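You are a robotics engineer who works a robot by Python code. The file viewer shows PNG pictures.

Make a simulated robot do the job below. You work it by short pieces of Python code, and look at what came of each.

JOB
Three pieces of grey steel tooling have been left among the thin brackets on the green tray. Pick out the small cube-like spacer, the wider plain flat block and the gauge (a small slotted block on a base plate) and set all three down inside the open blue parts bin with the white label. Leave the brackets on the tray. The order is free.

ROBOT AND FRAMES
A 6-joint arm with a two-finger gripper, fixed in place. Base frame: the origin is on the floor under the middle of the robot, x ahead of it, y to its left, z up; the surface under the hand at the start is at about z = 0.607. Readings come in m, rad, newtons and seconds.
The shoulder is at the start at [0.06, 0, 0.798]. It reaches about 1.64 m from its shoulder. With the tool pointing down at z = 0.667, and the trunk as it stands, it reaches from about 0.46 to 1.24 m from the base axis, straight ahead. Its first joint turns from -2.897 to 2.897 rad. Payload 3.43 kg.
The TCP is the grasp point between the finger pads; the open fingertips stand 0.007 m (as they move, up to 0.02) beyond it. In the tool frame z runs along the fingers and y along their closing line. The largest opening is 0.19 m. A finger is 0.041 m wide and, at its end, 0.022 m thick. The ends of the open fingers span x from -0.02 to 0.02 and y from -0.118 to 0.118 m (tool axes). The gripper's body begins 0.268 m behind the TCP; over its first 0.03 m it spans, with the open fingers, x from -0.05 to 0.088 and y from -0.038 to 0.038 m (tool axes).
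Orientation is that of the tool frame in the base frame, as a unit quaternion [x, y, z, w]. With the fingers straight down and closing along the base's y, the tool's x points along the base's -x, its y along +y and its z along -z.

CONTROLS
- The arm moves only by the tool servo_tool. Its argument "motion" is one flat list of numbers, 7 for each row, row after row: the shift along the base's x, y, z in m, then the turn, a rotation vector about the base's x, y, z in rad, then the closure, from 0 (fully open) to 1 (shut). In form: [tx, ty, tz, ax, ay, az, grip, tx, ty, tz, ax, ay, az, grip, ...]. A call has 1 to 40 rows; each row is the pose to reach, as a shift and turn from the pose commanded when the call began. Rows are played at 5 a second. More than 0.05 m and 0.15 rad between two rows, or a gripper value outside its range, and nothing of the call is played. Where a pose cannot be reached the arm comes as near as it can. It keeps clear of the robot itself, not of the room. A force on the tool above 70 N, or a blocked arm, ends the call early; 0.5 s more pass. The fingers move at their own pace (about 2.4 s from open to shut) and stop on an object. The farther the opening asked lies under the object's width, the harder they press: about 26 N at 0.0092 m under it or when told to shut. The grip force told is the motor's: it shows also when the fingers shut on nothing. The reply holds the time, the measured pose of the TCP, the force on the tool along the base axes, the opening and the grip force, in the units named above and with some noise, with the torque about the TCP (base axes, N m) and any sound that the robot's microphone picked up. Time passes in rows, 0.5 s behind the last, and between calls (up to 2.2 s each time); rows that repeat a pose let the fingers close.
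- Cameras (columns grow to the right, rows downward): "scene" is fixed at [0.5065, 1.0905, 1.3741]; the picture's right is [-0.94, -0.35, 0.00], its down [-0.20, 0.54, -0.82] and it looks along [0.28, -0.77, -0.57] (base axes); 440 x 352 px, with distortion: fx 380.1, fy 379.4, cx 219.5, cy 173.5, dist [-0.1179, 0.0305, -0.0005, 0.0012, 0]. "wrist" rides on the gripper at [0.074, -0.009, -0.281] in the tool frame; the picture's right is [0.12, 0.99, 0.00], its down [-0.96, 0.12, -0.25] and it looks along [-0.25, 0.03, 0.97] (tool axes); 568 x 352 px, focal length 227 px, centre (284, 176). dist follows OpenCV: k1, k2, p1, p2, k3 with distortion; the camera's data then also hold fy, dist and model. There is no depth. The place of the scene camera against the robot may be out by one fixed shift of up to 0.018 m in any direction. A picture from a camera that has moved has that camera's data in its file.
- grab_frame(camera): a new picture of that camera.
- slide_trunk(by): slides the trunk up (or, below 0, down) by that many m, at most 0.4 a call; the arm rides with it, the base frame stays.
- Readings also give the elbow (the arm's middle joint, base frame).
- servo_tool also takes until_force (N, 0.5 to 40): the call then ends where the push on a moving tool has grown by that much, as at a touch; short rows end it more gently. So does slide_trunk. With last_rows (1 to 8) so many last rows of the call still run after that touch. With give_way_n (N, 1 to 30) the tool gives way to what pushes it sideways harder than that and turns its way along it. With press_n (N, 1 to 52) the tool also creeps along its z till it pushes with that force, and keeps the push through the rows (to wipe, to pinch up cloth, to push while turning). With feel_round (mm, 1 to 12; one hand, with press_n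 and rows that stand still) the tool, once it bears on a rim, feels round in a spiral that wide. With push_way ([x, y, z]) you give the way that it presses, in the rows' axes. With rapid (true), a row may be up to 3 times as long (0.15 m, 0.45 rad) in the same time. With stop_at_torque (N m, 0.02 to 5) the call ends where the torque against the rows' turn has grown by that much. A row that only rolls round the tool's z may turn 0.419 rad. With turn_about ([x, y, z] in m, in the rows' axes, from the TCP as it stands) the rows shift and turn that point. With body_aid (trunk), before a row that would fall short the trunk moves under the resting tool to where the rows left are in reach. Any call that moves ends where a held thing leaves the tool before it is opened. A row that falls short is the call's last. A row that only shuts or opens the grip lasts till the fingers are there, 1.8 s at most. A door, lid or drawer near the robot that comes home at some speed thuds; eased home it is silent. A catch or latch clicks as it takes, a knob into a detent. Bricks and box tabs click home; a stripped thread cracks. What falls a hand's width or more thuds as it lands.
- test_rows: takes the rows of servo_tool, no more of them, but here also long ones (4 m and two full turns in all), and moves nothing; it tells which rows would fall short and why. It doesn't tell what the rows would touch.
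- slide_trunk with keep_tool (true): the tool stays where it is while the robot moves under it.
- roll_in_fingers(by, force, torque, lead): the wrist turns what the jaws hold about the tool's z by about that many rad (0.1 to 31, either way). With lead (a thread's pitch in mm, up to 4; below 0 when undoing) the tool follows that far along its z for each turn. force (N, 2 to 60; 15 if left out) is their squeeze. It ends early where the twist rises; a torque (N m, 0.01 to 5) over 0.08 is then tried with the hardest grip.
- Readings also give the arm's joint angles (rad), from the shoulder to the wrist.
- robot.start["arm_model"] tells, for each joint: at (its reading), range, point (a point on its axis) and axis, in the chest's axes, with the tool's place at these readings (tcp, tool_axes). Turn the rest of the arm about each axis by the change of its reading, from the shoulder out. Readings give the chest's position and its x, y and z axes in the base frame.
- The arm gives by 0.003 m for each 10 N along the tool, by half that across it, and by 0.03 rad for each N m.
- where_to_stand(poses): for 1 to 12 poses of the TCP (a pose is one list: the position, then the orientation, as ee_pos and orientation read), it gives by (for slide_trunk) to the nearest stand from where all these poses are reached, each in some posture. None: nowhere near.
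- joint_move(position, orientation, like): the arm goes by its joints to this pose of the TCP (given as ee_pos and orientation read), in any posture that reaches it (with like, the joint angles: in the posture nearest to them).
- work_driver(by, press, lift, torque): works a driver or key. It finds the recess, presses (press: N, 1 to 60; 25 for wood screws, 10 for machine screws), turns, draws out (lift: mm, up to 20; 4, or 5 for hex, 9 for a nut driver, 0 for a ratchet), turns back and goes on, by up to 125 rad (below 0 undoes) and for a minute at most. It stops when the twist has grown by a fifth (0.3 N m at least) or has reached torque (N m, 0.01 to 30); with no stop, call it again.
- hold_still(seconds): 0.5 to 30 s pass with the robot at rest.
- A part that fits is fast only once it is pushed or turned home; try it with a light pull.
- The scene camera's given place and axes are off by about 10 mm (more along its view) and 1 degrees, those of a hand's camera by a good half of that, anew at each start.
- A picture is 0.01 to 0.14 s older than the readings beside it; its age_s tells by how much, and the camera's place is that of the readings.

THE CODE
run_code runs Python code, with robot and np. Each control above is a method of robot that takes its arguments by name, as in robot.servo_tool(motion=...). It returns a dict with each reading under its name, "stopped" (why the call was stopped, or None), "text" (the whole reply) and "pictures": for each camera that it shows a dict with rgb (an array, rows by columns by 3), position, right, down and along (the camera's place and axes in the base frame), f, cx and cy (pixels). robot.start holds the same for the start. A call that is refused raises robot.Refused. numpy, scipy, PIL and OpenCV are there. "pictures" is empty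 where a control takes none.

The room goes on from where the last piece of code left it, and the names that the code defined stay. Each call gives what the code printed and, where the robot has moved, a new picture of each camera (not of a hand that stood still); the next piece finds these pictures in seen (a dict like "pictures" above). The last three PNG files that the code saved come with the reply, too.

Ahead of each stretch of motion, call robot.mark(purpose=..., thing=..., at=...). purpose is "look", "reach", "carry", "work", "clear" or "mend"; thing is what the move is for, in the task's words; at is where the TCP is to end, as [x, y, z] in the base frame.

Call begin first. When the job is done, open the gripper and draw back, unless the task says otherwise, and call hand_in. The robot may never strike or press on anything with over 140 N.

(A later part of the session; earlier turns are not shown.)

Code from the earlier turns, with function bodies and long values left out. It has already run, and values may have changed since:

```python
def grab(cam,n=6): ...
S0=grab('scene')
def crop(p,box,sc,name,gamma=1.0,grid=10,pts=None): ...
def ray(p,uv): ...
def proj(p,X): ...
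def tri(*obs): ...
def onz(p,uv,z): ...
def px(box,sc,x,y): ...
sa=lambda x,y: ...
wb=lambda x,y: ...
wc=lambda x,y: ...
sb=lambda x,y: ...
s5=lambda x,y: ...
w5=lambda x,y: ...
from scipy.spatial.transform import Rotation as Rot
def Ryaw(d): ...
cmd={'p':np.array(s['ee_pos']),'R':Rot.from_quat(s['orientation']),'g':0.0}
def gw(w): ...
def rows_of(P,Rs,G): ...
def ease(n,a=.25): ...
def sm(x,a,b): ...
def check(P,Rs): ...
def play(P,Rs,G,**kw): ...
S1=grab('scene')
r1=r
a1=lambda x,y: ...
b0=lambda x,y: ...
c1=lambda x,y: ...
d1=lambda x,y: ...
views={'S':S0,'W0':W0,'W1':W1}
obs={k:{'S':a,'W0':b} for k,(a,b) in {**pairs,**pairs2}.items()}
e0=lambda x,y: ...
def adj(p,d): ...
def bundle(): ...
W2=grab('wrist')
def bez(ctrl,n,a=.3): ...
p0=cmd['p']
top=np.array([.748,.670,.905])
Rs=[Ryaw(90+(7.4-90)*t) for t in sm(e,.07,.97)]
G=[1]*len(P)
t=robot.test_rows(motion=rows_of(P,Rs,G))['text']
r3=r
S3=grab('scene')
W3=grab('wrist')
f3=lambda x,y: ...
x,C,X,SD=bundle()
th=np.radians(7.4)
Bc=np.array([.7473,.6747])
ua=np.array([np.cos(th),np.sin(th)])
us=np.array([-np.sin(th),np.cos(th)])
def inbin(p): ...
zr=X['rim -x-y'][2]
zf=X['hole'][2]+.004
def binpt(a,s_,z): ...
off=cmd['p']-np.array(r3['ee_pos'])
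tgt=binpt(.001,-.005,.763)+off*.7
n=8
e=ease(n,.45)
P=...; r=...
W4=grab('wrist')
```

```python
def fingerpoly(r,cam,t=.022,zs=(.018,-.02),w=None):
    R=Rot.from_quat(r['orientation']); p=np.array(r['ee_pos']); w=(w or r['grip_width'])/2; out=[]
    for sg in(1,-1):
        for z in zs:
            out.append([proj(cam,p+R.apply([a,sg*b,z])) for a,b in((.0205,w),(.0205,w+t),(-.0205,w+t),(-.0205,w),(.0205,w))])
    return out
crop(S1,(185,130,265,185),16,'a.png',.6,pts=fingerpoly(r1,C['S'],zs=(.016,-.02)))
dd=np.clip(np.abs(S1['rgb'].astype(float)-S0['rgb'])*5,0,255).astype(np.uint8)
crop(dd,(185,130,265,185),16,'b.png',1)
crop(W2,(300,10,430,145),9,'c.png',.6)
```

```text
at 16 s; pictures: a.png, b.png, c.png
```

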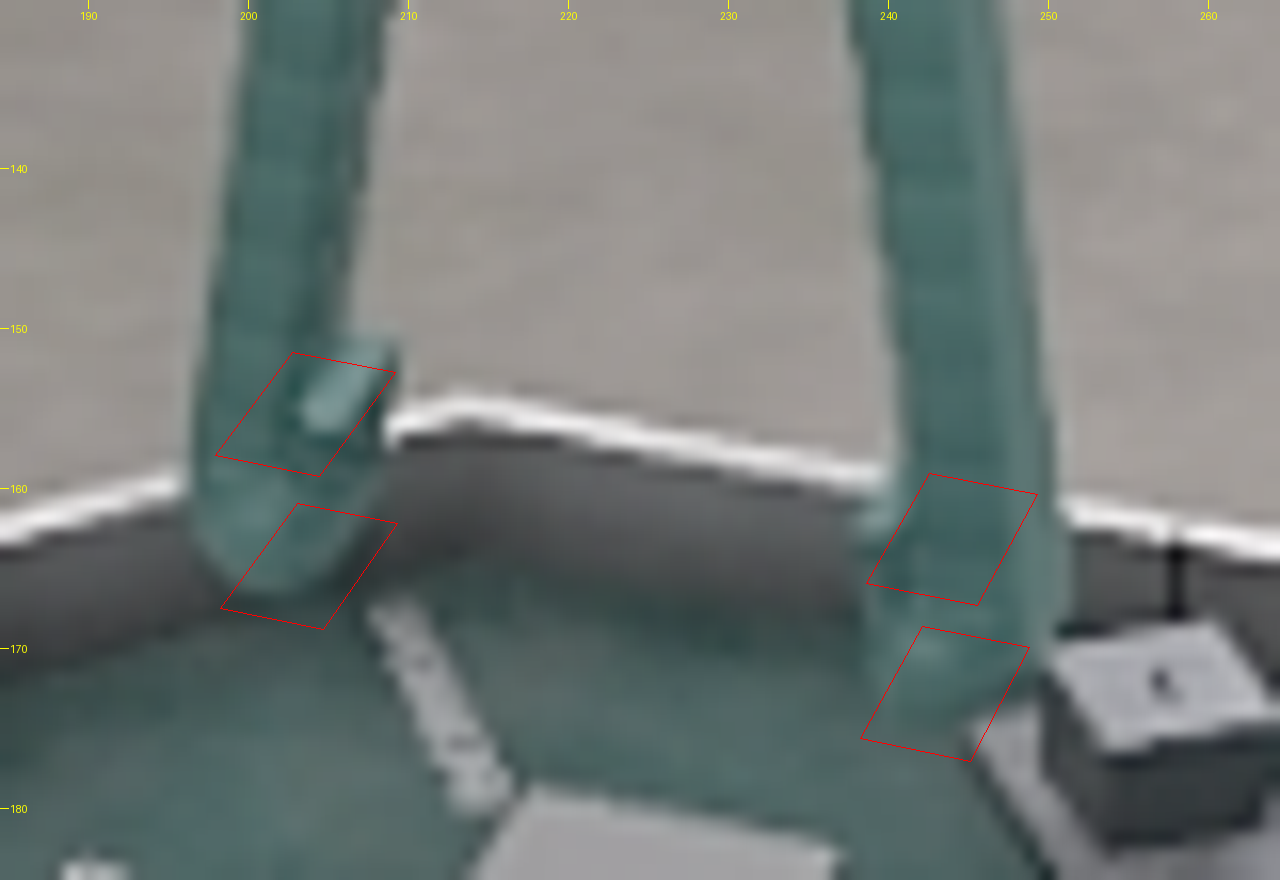

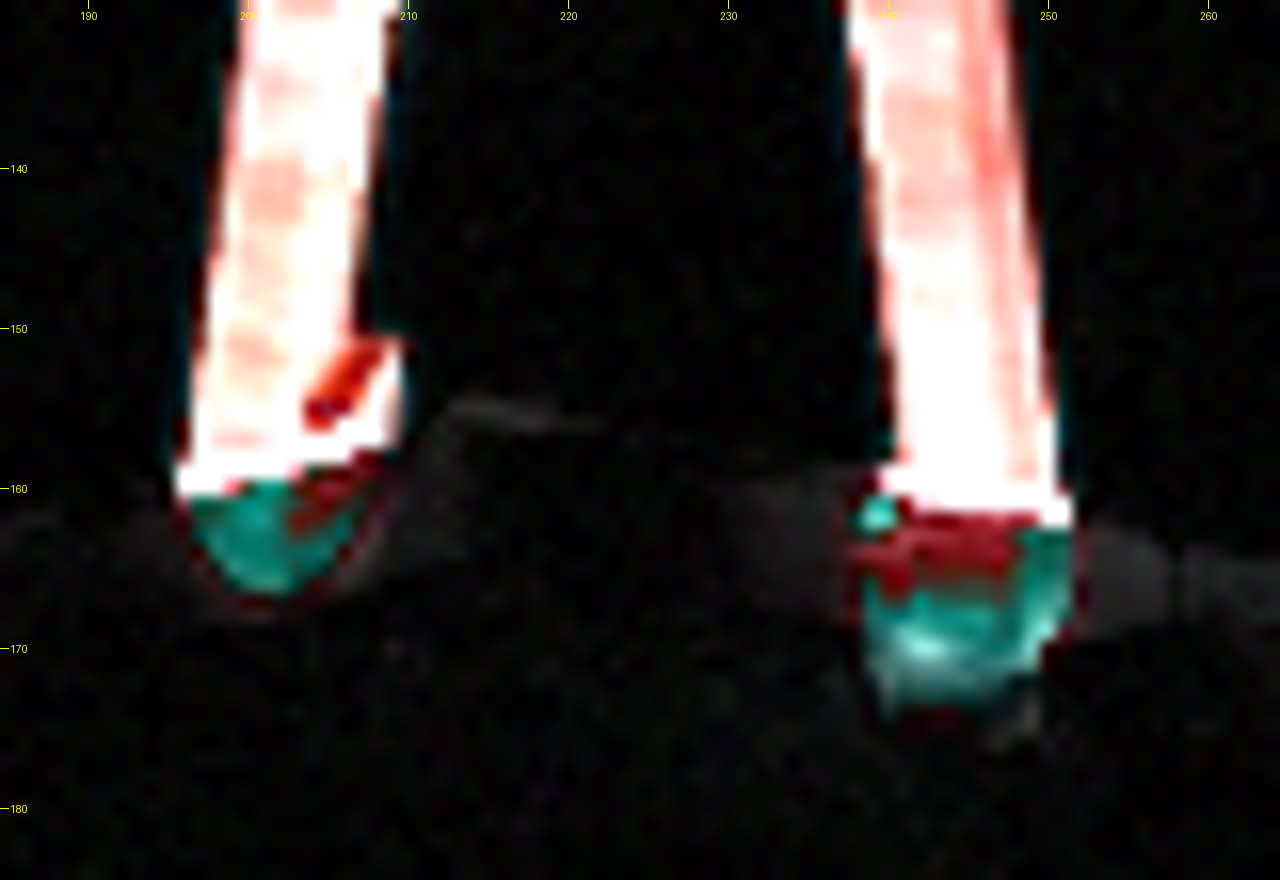

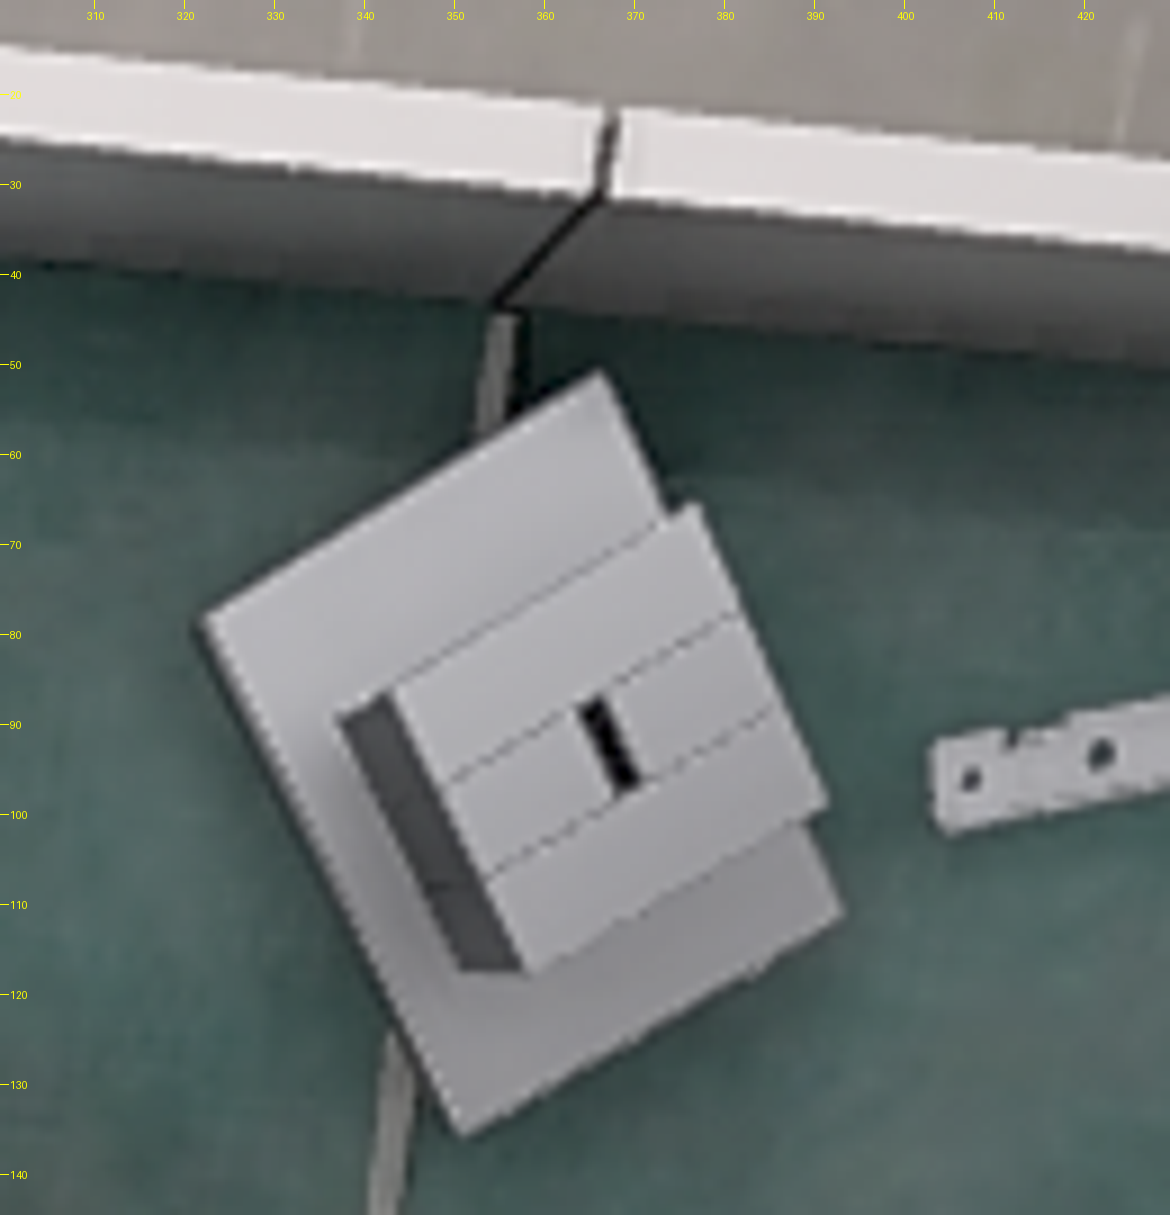

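```python
g2=lambda x,y:px((300,10),9,x,y)
gt=np.array([onz(C['W2'],g2(*q),.6495) for q in((388,689),(698,500),(830,805),(528,974))]); print(gt,gt.mean(0))
for i in range(4):
    d=gt[(i+1)%4]-gt[i]; print(np.linalg.norm(d),np.degrees(np.arctan2(d[1],d[0]))%90)
gp=np.array([onz(C['W2'],g2(*q),.6186) for q in((201,617),(602,368),(846,914),(464,1139))]); print(gp,gp.mean(0),[np.linalg.norm(gp[i]-gp[i-1]) for i in range(4)])
rim=np.array([onz(C['W2'],g2(*q),.6487) for q in((0,139),(300,168),(600,197),(1169,253))]); print(rim)
print(onz(C['W2'],g2(495,305),.61))
ga=np.radians(37); gu=np.array([np.cos(ga),np.sin(ga),0]); gv=np.array([-np.sin(ga),np.cos(ga),0])
gc=gt.mean(0); gg=gc+.005*gu+.001*gv
print(gg,'finger corner',gg-gv*(.025+.03)-gu*.019)
p0=cmd['p']-[0,0,.002]; pre=np.r_[gg[:2],.70]
P,e=bez([p0,p0+[0,0,.22],p0+[0,0,.30],[.75,.62,1.02],[.75,.3,1.0],[pre[0],pre[1],.88],pre],26,.28)
print(np.c_[P,e])
```

```text
[[0.7749 0.0497 0.6495]
 [0.7427 0.0252 0.6495]
 [0.7196 0.0565 0.6495]
 [0.7519 0.0801 0.6495]] [0.7473 0.0529 0.6495]
0.04039916092535488 37.20323943434309
0.038885700235692496 36.42473789995823
0.03998926834881506 36.09965295623802
0.038112078146929795 37.03632282257372
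[[0.794  0.039  0.6186]
 [0.7475 0.0038 0.6186]
 [0.7006 0.0663 0.6186]
 [0.7467 0.1021 0.6186]] [0.7472 0.0528 0.6186] [np.float64(0.0788605670557418), np.float64(0.05835318379084001), np.float64(0.07812007397904337), np.float64(0.05845415111054322)]
[[ 0.8282 -0.0025  0.6487]
 [ 0.7943 -0.0035  0.6487]
 [ 0.7602 -0.0045  0.6487]
 [ 0.6948 -0.0063  0.6487]]
[ 0.7604 -0.0045  0.61  ]
[0.7507 0.0567 0.6495] finger corner [0.7686 0.0013 0.6495]
[[0.7483 0.6699 0.751  0.0053]
 [0.7483 0.6699 0.7656 0.0206]
 [0.7483 0.6699 0.7891 0.0455]
 [0.7483 0.6696 0.8204 0.0785]
 [0.7483 0.6687 0.8581 0.1184]
 [0.7484 0.6655 0.9003 0.1631]
 [0.7485 0.6554 0.944  0.2106]
 [0.7488 0.6281 0.9798 0.2589]
 [0.7491 0.5854 0.9952 0.3072]
 [0.7493 0.5398 0.9973 0.3555]
 [0.7495 0.4943 0.9931 0.4037]
 [0.7497 0.4492 0.9853 0.452 ]
 [0.7498 0.4047 0.975  0.5003]
 [0.75   0.3607 0.9624 0.5486]
 [0.7501 0.3174 0.9477 0.5969]
 [0.7502 0.2749 0.9309 0.6452]
 [0.7503 0.2335 0.9116 0.6935]
 [0.7504 0.1935 0.8895 0.7418]
 [0.7504 0.1555 0.864  0.79  ]
 [0.7505 0.1212 0.835  0.8375]
 [0.7506 0.0932 0.8033 0.8822]
 [0.7506 0.0735 0.7713 0.9219]
 [0.7506 0.0624 0.7422 0.9549]
 [0.7506 0.0579 0.7193 0.9796]
 [0.7507 0.0567 0.7049 0.9949]
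 [0.7507 0.0567 0.7    1.    ]]
at 16 s; pictures: none, as the robot has not moved
```

```python
robot.mark(purpose='clear',thing='wider plain flat block',at=[float(v) for v in p0])
r=play([p0,p0,p0],[Ryaw(7.4)]*3,[1,gw(.088),gw(.088)])
assert r['grip_width']>.082 and not r['stopped']
P,e=bez([p0,p0+[0,0,.19],p0+[0,0,.25],[.75,.60,.97],[.75,.3,.95],[pre[0],pre[1],.86],pre],25,.28)
Rs=[Ryaw(7.4+(36.8-7.4)*t) for t in sm(e,.2,.9)]; G=[gw(.088-.037*t) for t in sm(e,.2,.8)]
print(check(P,Rs),P[(P[:,1]>.45)&(P[:,1]<.64)])
assert P[(P[:,1]>.45)&(P[:,1]<.64)][:,2].min()>.9 and 'every row' in robot.test_rows(motion=rows_of(P,Rs,G))['text']
robot.mark(purpose='reach',thing='gauge',at=[float(gg[0]),float(gg[1]),.643])
r=play(P,Rs,G); r5=r
S5=grab('scene');W5=grab('wrist'); c5=adj(W5,x[6:12])
cl=lambda A:list(A)+[A[0]]
crop(W5,(200,100,360,230),7,'a.png',.7,pts=[[proj(c5,q) for q in cl(gt)],[proj(c5,q) for q in cl(gp)],[proj(c5,q) for q in rim]])
crop(S5,(100,110,310,352),5,'b.png',.7)
```

```text
time: 17.5
ee_pos: [0.7492, 0.6696, 0.747]
orientation: [-0.063, 0.998, 0.003, 0.001]
wrist_force: [0.2, -0.5, -0.5]
mean force: [-0.36, 0.03, 0.24]
torque: [-0.01, -0.02, 0.01]
grip_width: 0.0873
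finger_force: 0.0
joint angles: [-0.782, 0.679, 0.0, 1.318, -0.007, 1.148, 0.656]
elbow: [0.4025, 0.34, 1.319]
joints allow a turn about the tool's z of: [2.269, -3.665]
trunk travel left (down, up): [-0.173, 0.067]
chest position: [0.0005, -0.0098, 0.7998]
chest axes: [[1.0, -0.0001, -0.0001], [0.0001, 0.9999, 0.0125], [0.0001, -0.0125, 0.9999]]
(np.float64(0.04425101870730589), 0.055124118975392176) [[0.7487 0.6353 0.9346]
 [0.749  0.5946 0.9509]
 [0.7492 0.5505 0.9541]
 [0.7494 0.5063 0.9515]
 [0.7496 0.4625 0.9458]]
time: 22.9
ee_pos: [0.7519, 0.0576, 0.6977]
orientation: [-0.315, 0.949, 0.004, 0.0]
wrist_force: [0.2, 0.0, 0.4]
torque: [0.0, -0.01, 0.0]
grip_width: 0.0509
finger_force: 0.1
joint angles: [-0.099, 0.372, 0.0, 1.986, -0.009, 0.789, -0.536]
elbow: [0.3596, 0.0314, 1.4382]
joints allow a turn about the tool's z of: [3.491, -2.443]
trunk travel left (down, up): [-0.173, 0.067]
chest position: [0.0005, -0.01, 0.7997]
chest axes: [[1.0, 0.0, -0.0001], [0.0, 0.9999, 0.0127], [0.0001, -0.0127, 0.9999]]
at 23 s; pictures: scene, wrist, a.png, b.png
```

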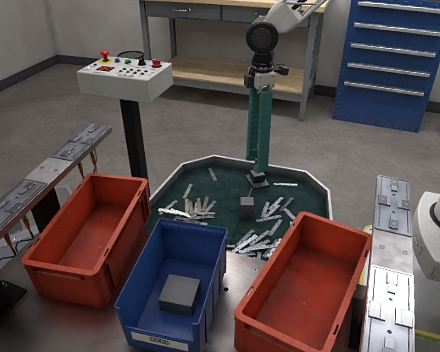

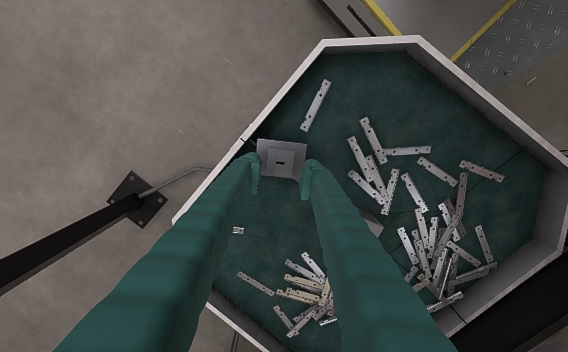

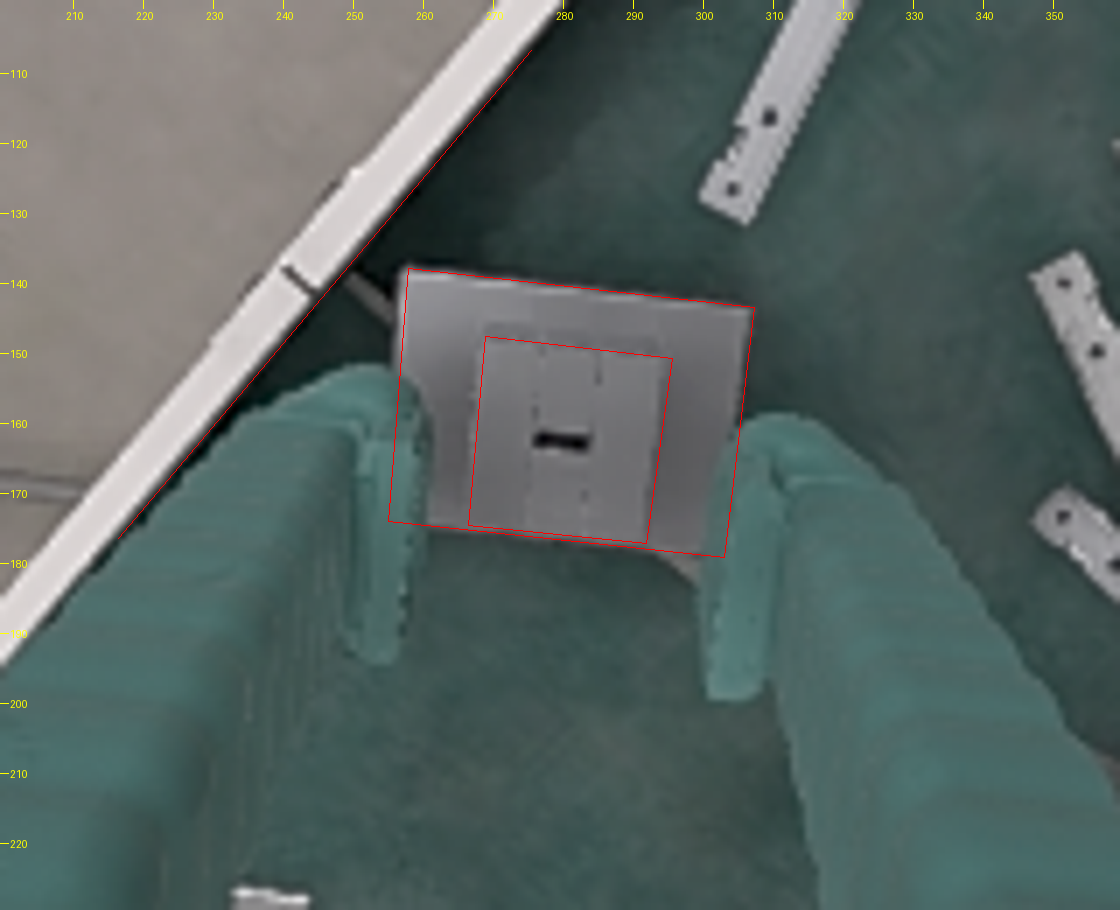

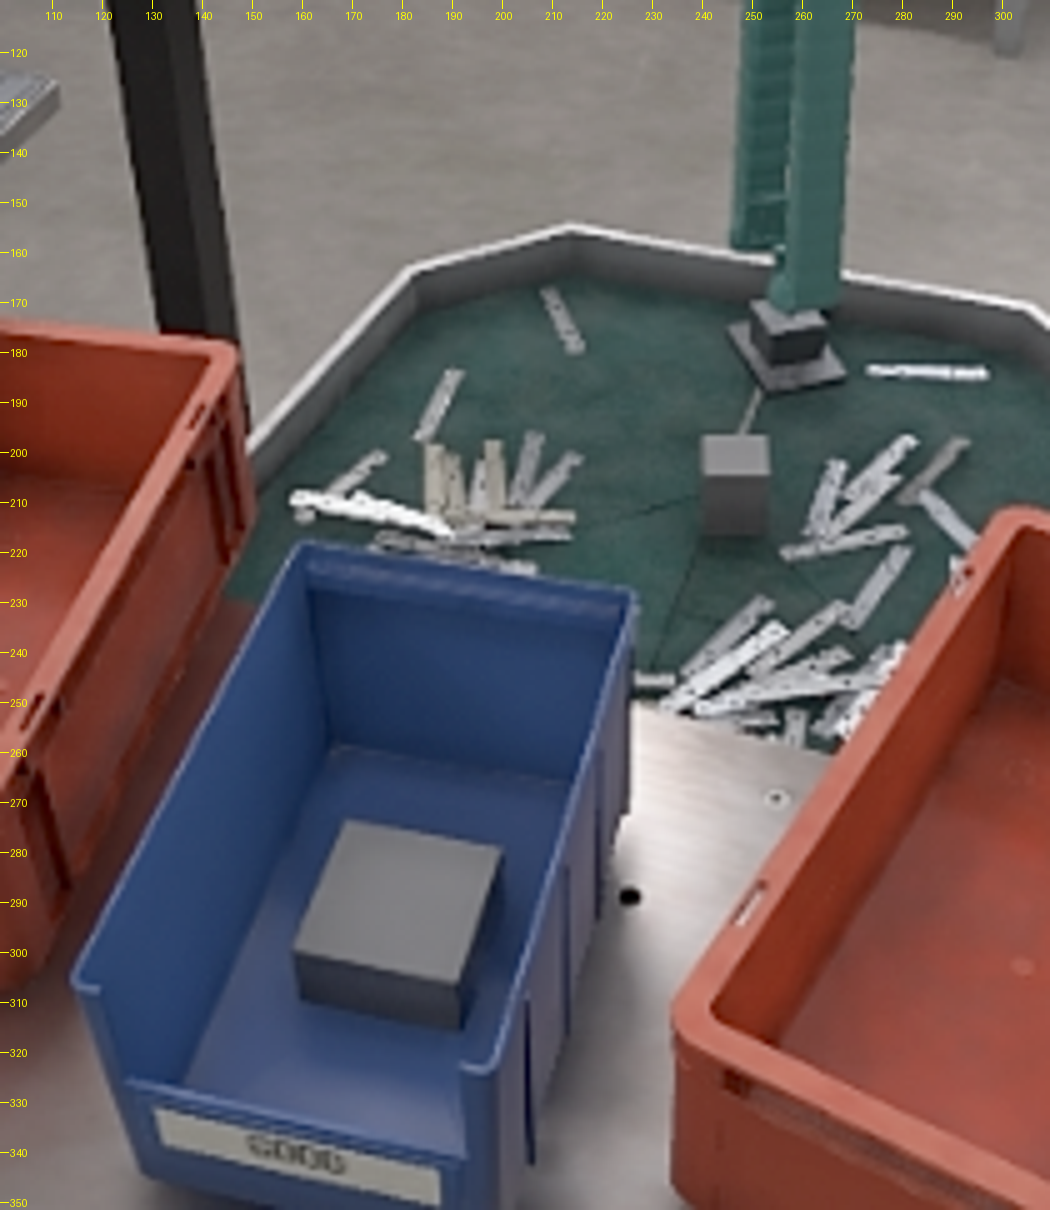

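```python
tgt=np.r_[cmd['p'][:2],.6445]-.0007*gv-.001*gu
robot.mark(purpose='reach',thing='gauge',at=[float(v) for v in tgt])
n=6;e=ease(n,.45)
P=[cmd['p']+(tgt-cmd['p'])*t for t in e]+[tgt]*2; G=[cmd['g']]*n+[1,1]
r=play(P,[Ryaw(36.8)]*len(P),G); r6=r
S6=grab('scene');W6=grab('wrist')
crop(W6,(200,110,360,240),7,'a.png',.7)
crop(S6,(220,140,300,225),10,'b.png',.7)
```

```text
time: 25.6
ee_pos: [0.7512, 0.054, 0.6432]
orientation: [-0.315, 0.949, 0.001, 0.001]
wrist_force: [1.7, 0.7, -0.5]
mean force: [1.01, -0.54, 0.66]
torque: [0.11, 0.1, -0.07]
grip_width: 0.0383
finger_force: 26.2
joint angles: [-0.098, 0.422, 0.0, 2.037, -0.017, 0.681, -0.531]
elbow: [0.3932, 0.0347, 1.4276]
joints allow a turn about the tool's z of: [3.491, -2.443]
trunk travel left (down, up): [-0.173, 0.067]
chest position: [0.0005, -0.01, 0.7997]
chest axes: [[1.0, -0.0001, -0.0002], [0.0001, 0.9999, 0.0128], [0.0002, -0.0128, 0.9999]]
at 26 s; pictures: scene, wrist, a.png, b.png
```

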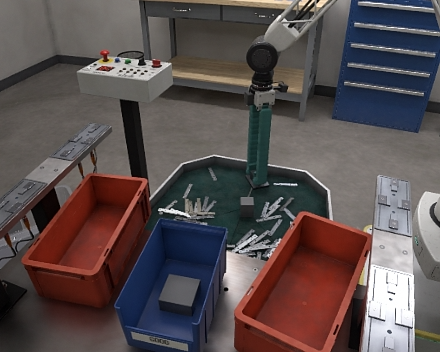

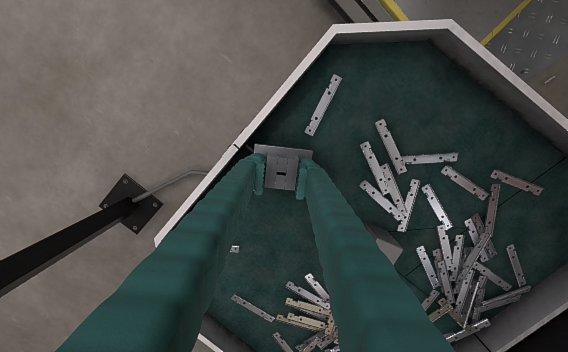

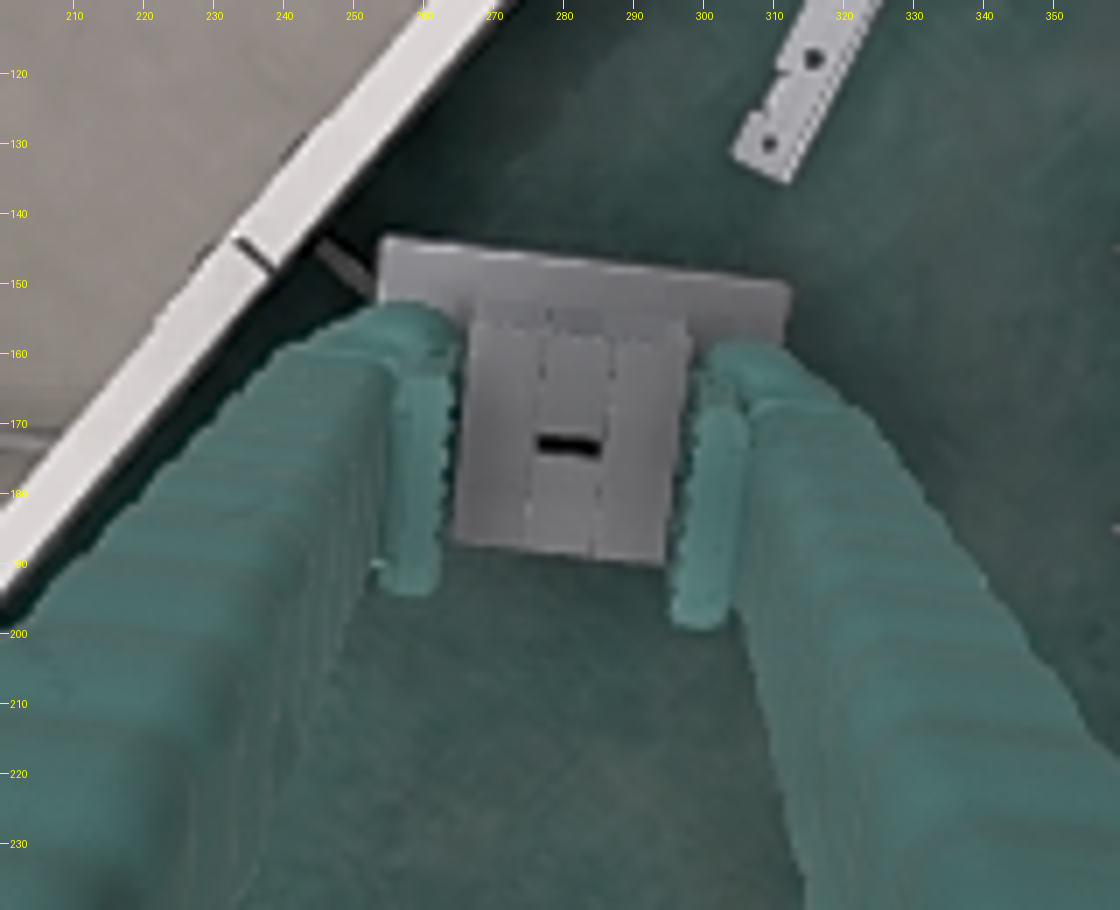

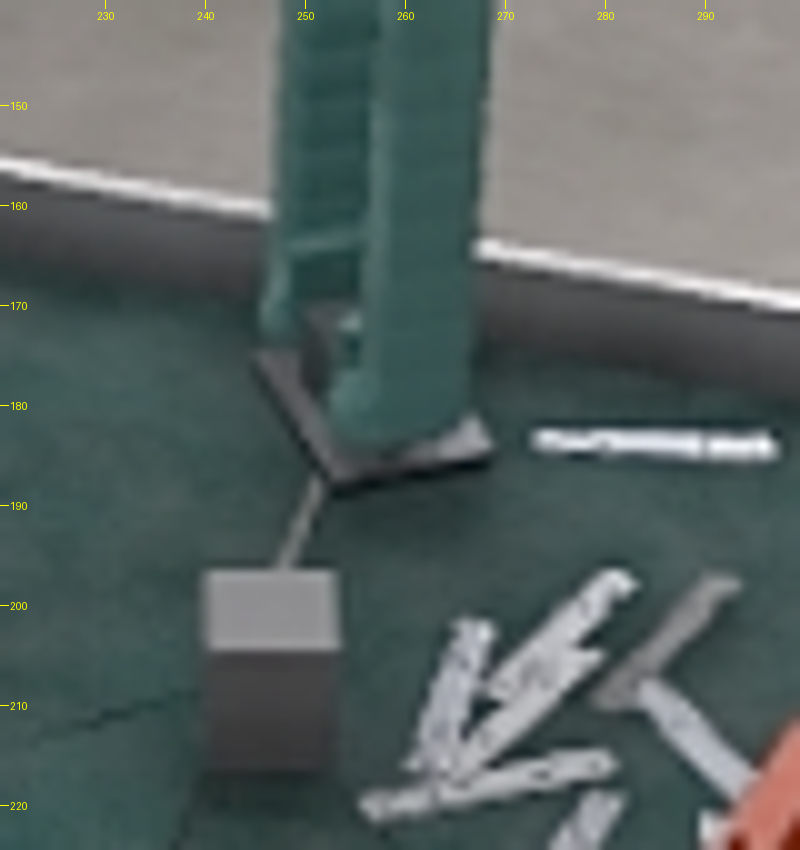

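```python
p0=cmd['p']; top=binpt(.0015,.0745,.895)
P,e=bez([p0,p0+[0,0.005,.16],[.75,.2,.96],[.745,.6,.98],[top[0],top[1]-.02,.96],top],25,.3)
Rs=[Ryaw(36.8+(97.4-36.8)*t) for t in sm(e,.08,.95)]; G=[1]*len(P)
print(P[:6],check(P,Rs)); t=robot.test_rows(motion=rows_of(P,Rs,G))['text']; print(t)
assert 'every row' in t and P[(P[:,1]>.44)&(P[:,1]<.7)][:,2].min()>.91
robot.mark(purpose='carry',thing='gauge',at=[float(v) for v in binpt(.0015,.0745,.759)])
r=play(P,Rs,G); r7=r
S7=grab('scene');W7=grab('wrist'); c7=adj(W7,x[6:12])
print(inbin(np.array(r['ee_pos'])))
def rect(c,a0,a1_,s0,s1,z): return [proj(c,binpt(a,b,z)) for a,b in((a0,s0),(a1_,s0),(a1_,s1),(a0,s1),(a0,s0))]
crop(W7,(200,20,370,240),6,'a.png',.6,pts=[rect(c7,-.065,.068,-.108,.112,.727),rect(c7,-.033,.037,-.04,.03,.761),rect(c7,-.072,.075,-.114,.118,.8475)])
crop(S7,(90,190,250,352),6,'b.png',.7)
```

```text
[[0.7503 0.0557 0.6491]
 [0.7503 0.0568 0.6625]
 [0.7503 0.0602 0.6841]
 [0.7502 0.0682 0.7121]
 [0.7501 0.0828 0.7441]
 [0.75   0.1049 0.777 ]] (np.float64(0.043558884527393406), 0.09306679666949089)
every row is in reach
time: 31.1
ee_pos: [0.739, 0.75, 0.894]
orientation: [0.752, -0.66, -0.002, 0.0]
wrist_force: [-0.1, 0.4, -7.4]
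torque: [0.02, -0.01, 0.01]
grip_width: 0.0383
finger_force: 25.6
joint angles: [-0.843, 0.73, 0.0, 0.925, -0.005, 1.494, -0.859]
elbow: [0.3983, 0.3761, 1.2903]
joints allow a turn about the tool's z of: [3.84, -2.094]
trunk travel left (down, up): [-0.173, 0.067]
chest position: [0.0006, -0.0097, 0.7997]
chest axes: [[1.0, 0.0, -0.0002], [0.0, 0.9999, 0.0123], [0.0002, -0.0123, 0.9999]]
[0.0015 0.0757 0.894 ]
at 31 s; pictures: scene, wrist, a.png, b.png
```

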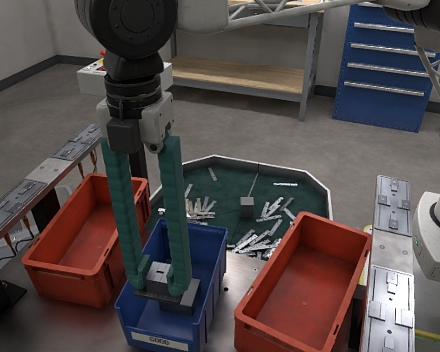

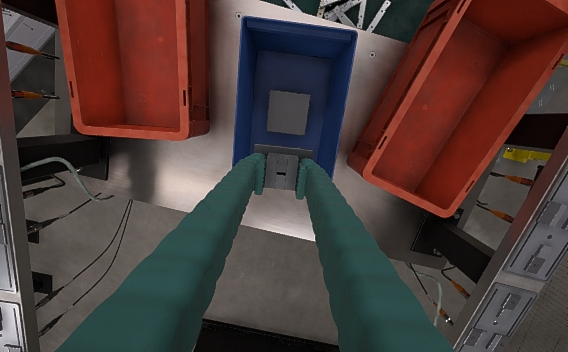

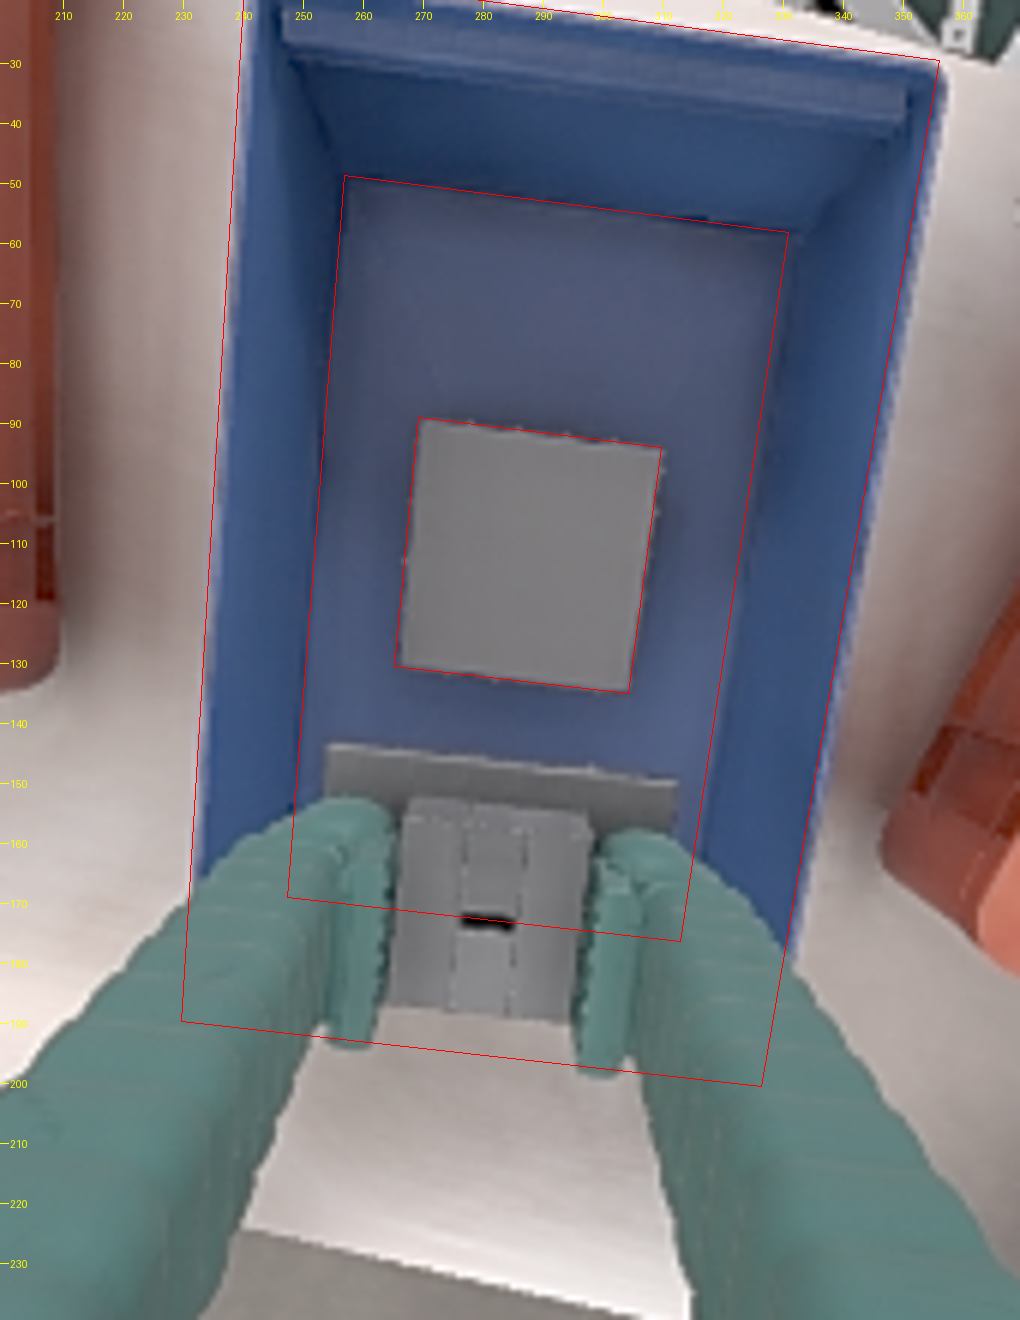

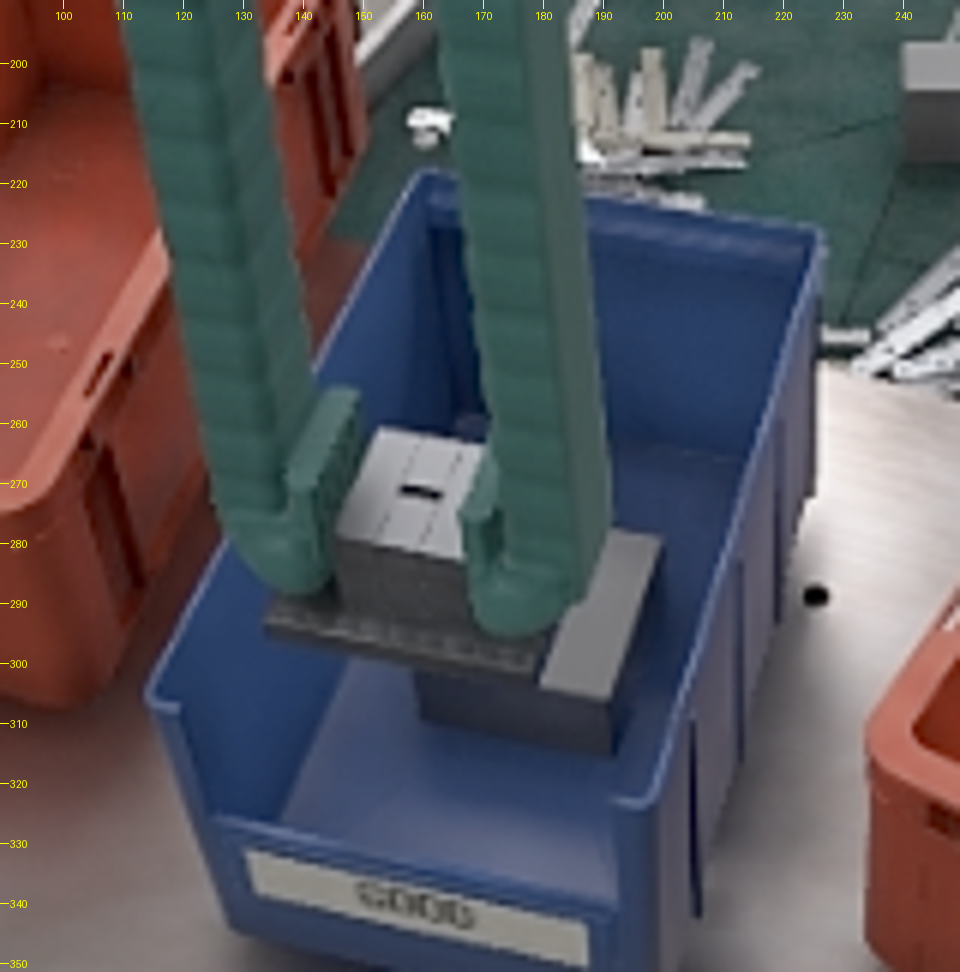

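```python
tgt=binpt(.0012,.0737,.771)
robot.mark(purpose='carry',thing='gauge',at=[float(v) for v in binpt(.0012,.0737,.759)])
n=8;e=ease(n,.45);P=[cmd['p']+(tgt-cmd['p'])*t for t in e]
r=play(P,[Ryaw(97.4)]*n,[1]*n)
print(inbin(np.array(r['ee_pos'])))
if not r['stopped'] and r['wrist_force'][2]<-4.5:
    P=[tgt-[0,0,.0025*(i+1)] for i in range(8)]
    r=play(P,[Ryaw(97.4)]*8,[1]*8,until_force=6)
r8=r
S8=grab('scene');W8=grab('wrist')
crop(W8,(180,40,400,260),5,'a.png',.6)
crop(S8,(90,190,250,352),6,'b.png',.7)
```

```text
time: 33.0
ee_pos: [0.7386, 0.7478, 0.769]
orientation: [0.752, -0.66, -0.002, 0.0]
wrist_force: [-0.6, 0.2, -6.7]
torque: [0.04, -0.05, 0.04]
grip_width: 0.0383
finger_force: 25.7
joint angles: [-0.843, 0.749, 0.0, 1.129, -0.005, 1.271, -0.857]
elbow: [0.4033, 0.3842, 1.2832]
joints allow a turn about the tool's z of: [3.84, -2.094]
trunk travel left (down, up): [-0.173, 0.067]
chest position: [0.0006, -0.0097, 0.7997]
chest axes: [[1.0, 0.0, -0.0003], [0.0, 0.9999, 0.0122], [0.0003, -0.0122, 0.9999]]
[0.0008 0.0736 0.769 ]
time: 34.7
ee_pos: [0.7378, 0.7479, 0.7608]
orientation: [0.752, -0.66, -0.002, 0.0]
wrist_force: [-0.4, 0.2, -8.2]
torque: [0.03, 0.01, 0.0]
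grip_width: 0.0383
finger_force: 26.0
joint angles: [-0.843, 0.754, 0.0, 1.14, -0.005, 1.257, -0.857]
elbow: [0.4051, 0.3859, 1.2822]
joints allow a turn about the tool's z of: [3.84, -2.094]
trunk travel left (down, up): [-0.173, 0.067]
chest position: [0.0006, -0.0097, 0.7996]
chest axes: [[1.0, 0.0, -0.0002], [0.0, 0.9999, 0.0123], [0.0002, -0.0123, 0.9999]]
stopped in row 6: the force on the tool changed by as much as was asked; the commanded pose now lies on the row's line, as far along as the tool got
at 35 s; pictures: scene, wrist, a.png, b.png
```

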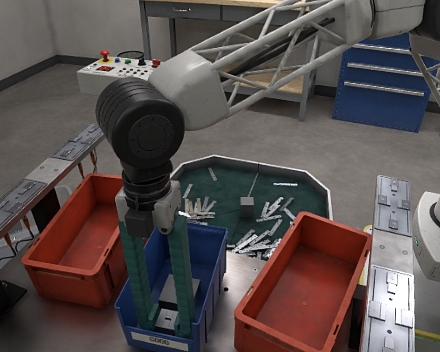

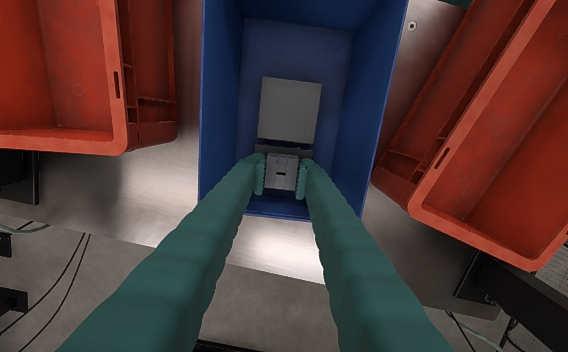

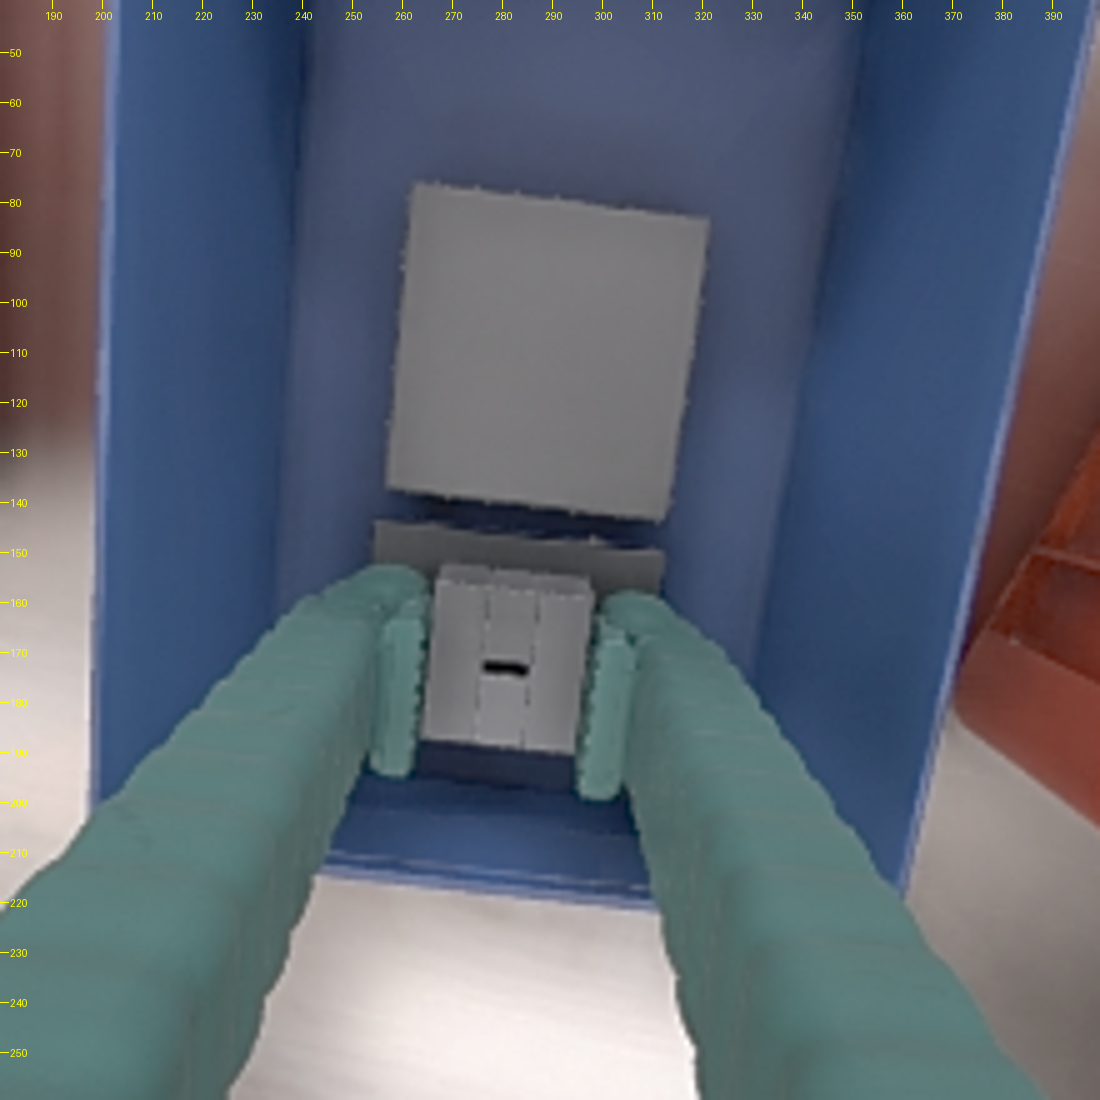

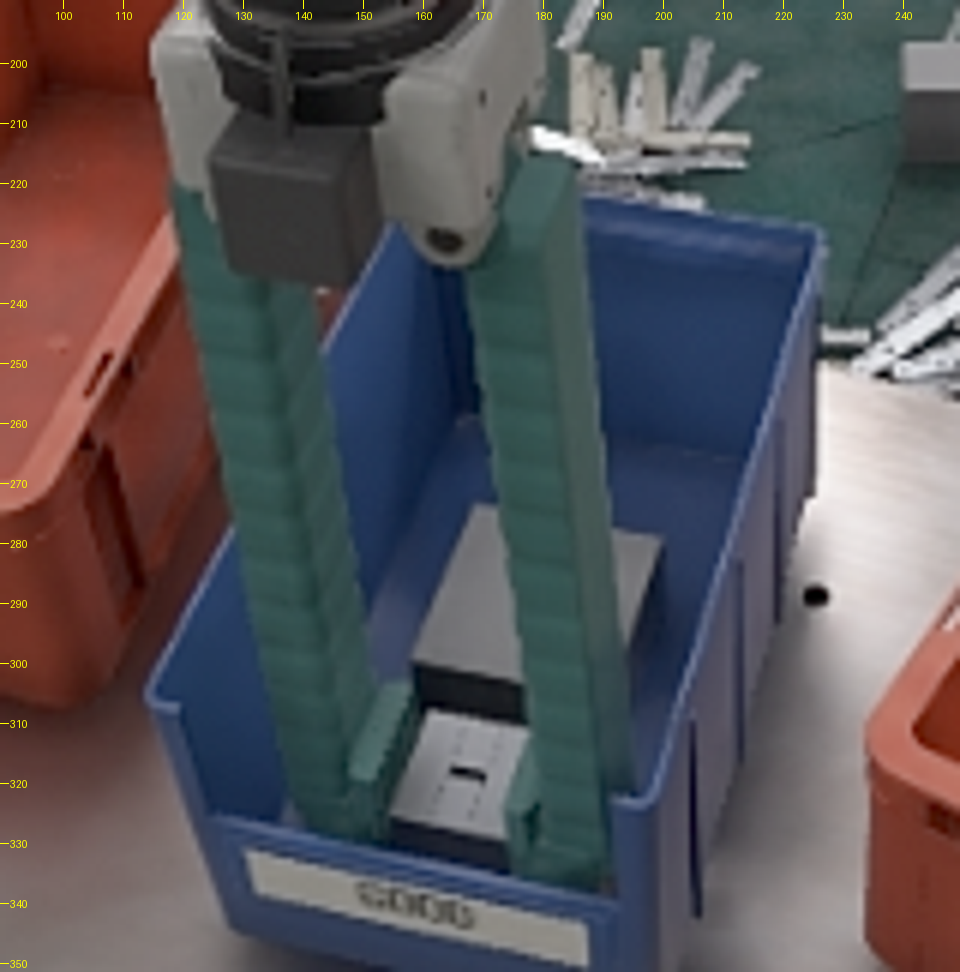

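```python
p0=cmd['p']-[0,0,.002]
robot.mark(purpose='clear',thing='gauge',at=[float(v) for v in p0])
r=play([p0,p0,p0],[cmd['R']]*3,[1,gw(.051),gw(.051)])
assert r['grip_width']>.047 and not r['stopped']
cube=np.array([X[k] for k in('cube -x-y','cube -x+y','cube +x+y','cube +x-y')]); cc=cube.mean(0); print(cc)
pre=np.r_[cc[:2],.71]
P,e=bez([p0,p0+[0,0,.15],p0+[0,-.02,.22],[.76,.60,.96],[.75,.40,.97],[pre[0],pre[1],.90],pre],21,.3)
Rs=[Ryaw(97.4+(108.6-97.4)*t) for t in sm(e,.25,.9)]; G=[gw(.051+.009*t) for t in sm(e,.3,.6)]
print(check(P,Rs),np.array([inbin(p) for p in P[:9]]),P[(P[:,1]>.48)&(P[:,1]<.64)])
assert P[(P[:,1]>.48)&(P[:,1]<.64)][:,2].min()>.9 and 'every row' in robot.test_rows(motion=rows_of(P,Rs,G))['text']
robot.mark(purpose='reach',thing='small cube-like spacer',at=[float(cc[0]),float(cc[1]),.647])
r=play(P,Rs,G); r9=r
S9=grab('scene');W9=grab('wrist'); c9=adj(W9,x[6:12])
crop(W9,(200,90,370,230),7,'a.png',.7,pts=[[proj(c9,q) for q in cl(cube)]])
crop(S9,(100,110,310,352),5,'b.png',.7)
```

```text
time: 35.8
ee_pos: [0.7393, 0.7481, 0.7574]
orientation: [0.752, -0.66, -0.002, 0.0]
wrist_force: [0.0, -0.6, -0.2]
mean force: [0.16, 0.22, -0.55]
torque: [-0.01, 0.02, 0.02]
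grip_width: 0.0507
finger_force: 0.1
joint angles: [-0.841, 0.756, 0.0, 1.141, -0.005, 1.251, -0.859]
elbow: [0.405, 0.3879, 1.276]
joints allow a turn about the tool's z of: [3.84, -2.094]
trunk travel left (down, up): [-0.173, 0.067]
chest position: [0.0005, -0.0098, 0.7998]
chest axes: [[1.0, -0.0001, -0.0001], [0.0001, 0.9999, 0.0124], [0.0001, -0.0124, 0.9999]]
[0.7349 0.2241 0.6589]
(np.float64(0.04738668401356071), 0.027340489170664055) [[ 0.      0.0738  0.7647]
 [-0.      0.0736  0.7821]
 [-0.0001  0.0723  0.8097]
 [-0.0003  0.0676  0.8456]
 [-0.0009  0.054   0.8858]
 [-0.0024  0.0237  0.9203]
 [-0.0053 -0.0192  0.9398]
 [-0.0095 -0.0656  0.948 ]
 [-0.0147 -0.1127  0.9494]] [[0.7463 0.6084 0.948 ]
 [0.7473 0.5611 0.9494]
 [0.7474 0.5138 0.9461]]
time: 40.5
ee_pos: [0.7364, 0.2234, 0.7091]
orientation: [0.81, -0.586, 0.002, 0.001]
wrist_force: [-0.3, 0.6, -0.6]
torque: [-0.02, 0.02, 0.03]
grip_width: 0.0597
finger_force: 0.1
joint angles: [-0.34, 0.386, 0.0, 1.937, -0.021, 0.822, -1.538]
elbow: [0.3526, 0.1029, 1.4337]
joints allow a turn about the tool's z of: [4.538, -1.396]
trunk travel left (down, up): [-0.173, 0.067]
chest position: [0.0005, -0.01, 0.7998]
chest axes: [[1.0, 0.0, -0.0001], [0.0, 0.9999, 0.0127], [0.0001, -0.0127, 0.9999]]
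at 40 s; pictures: scene, wrist, a.png, b.png
```

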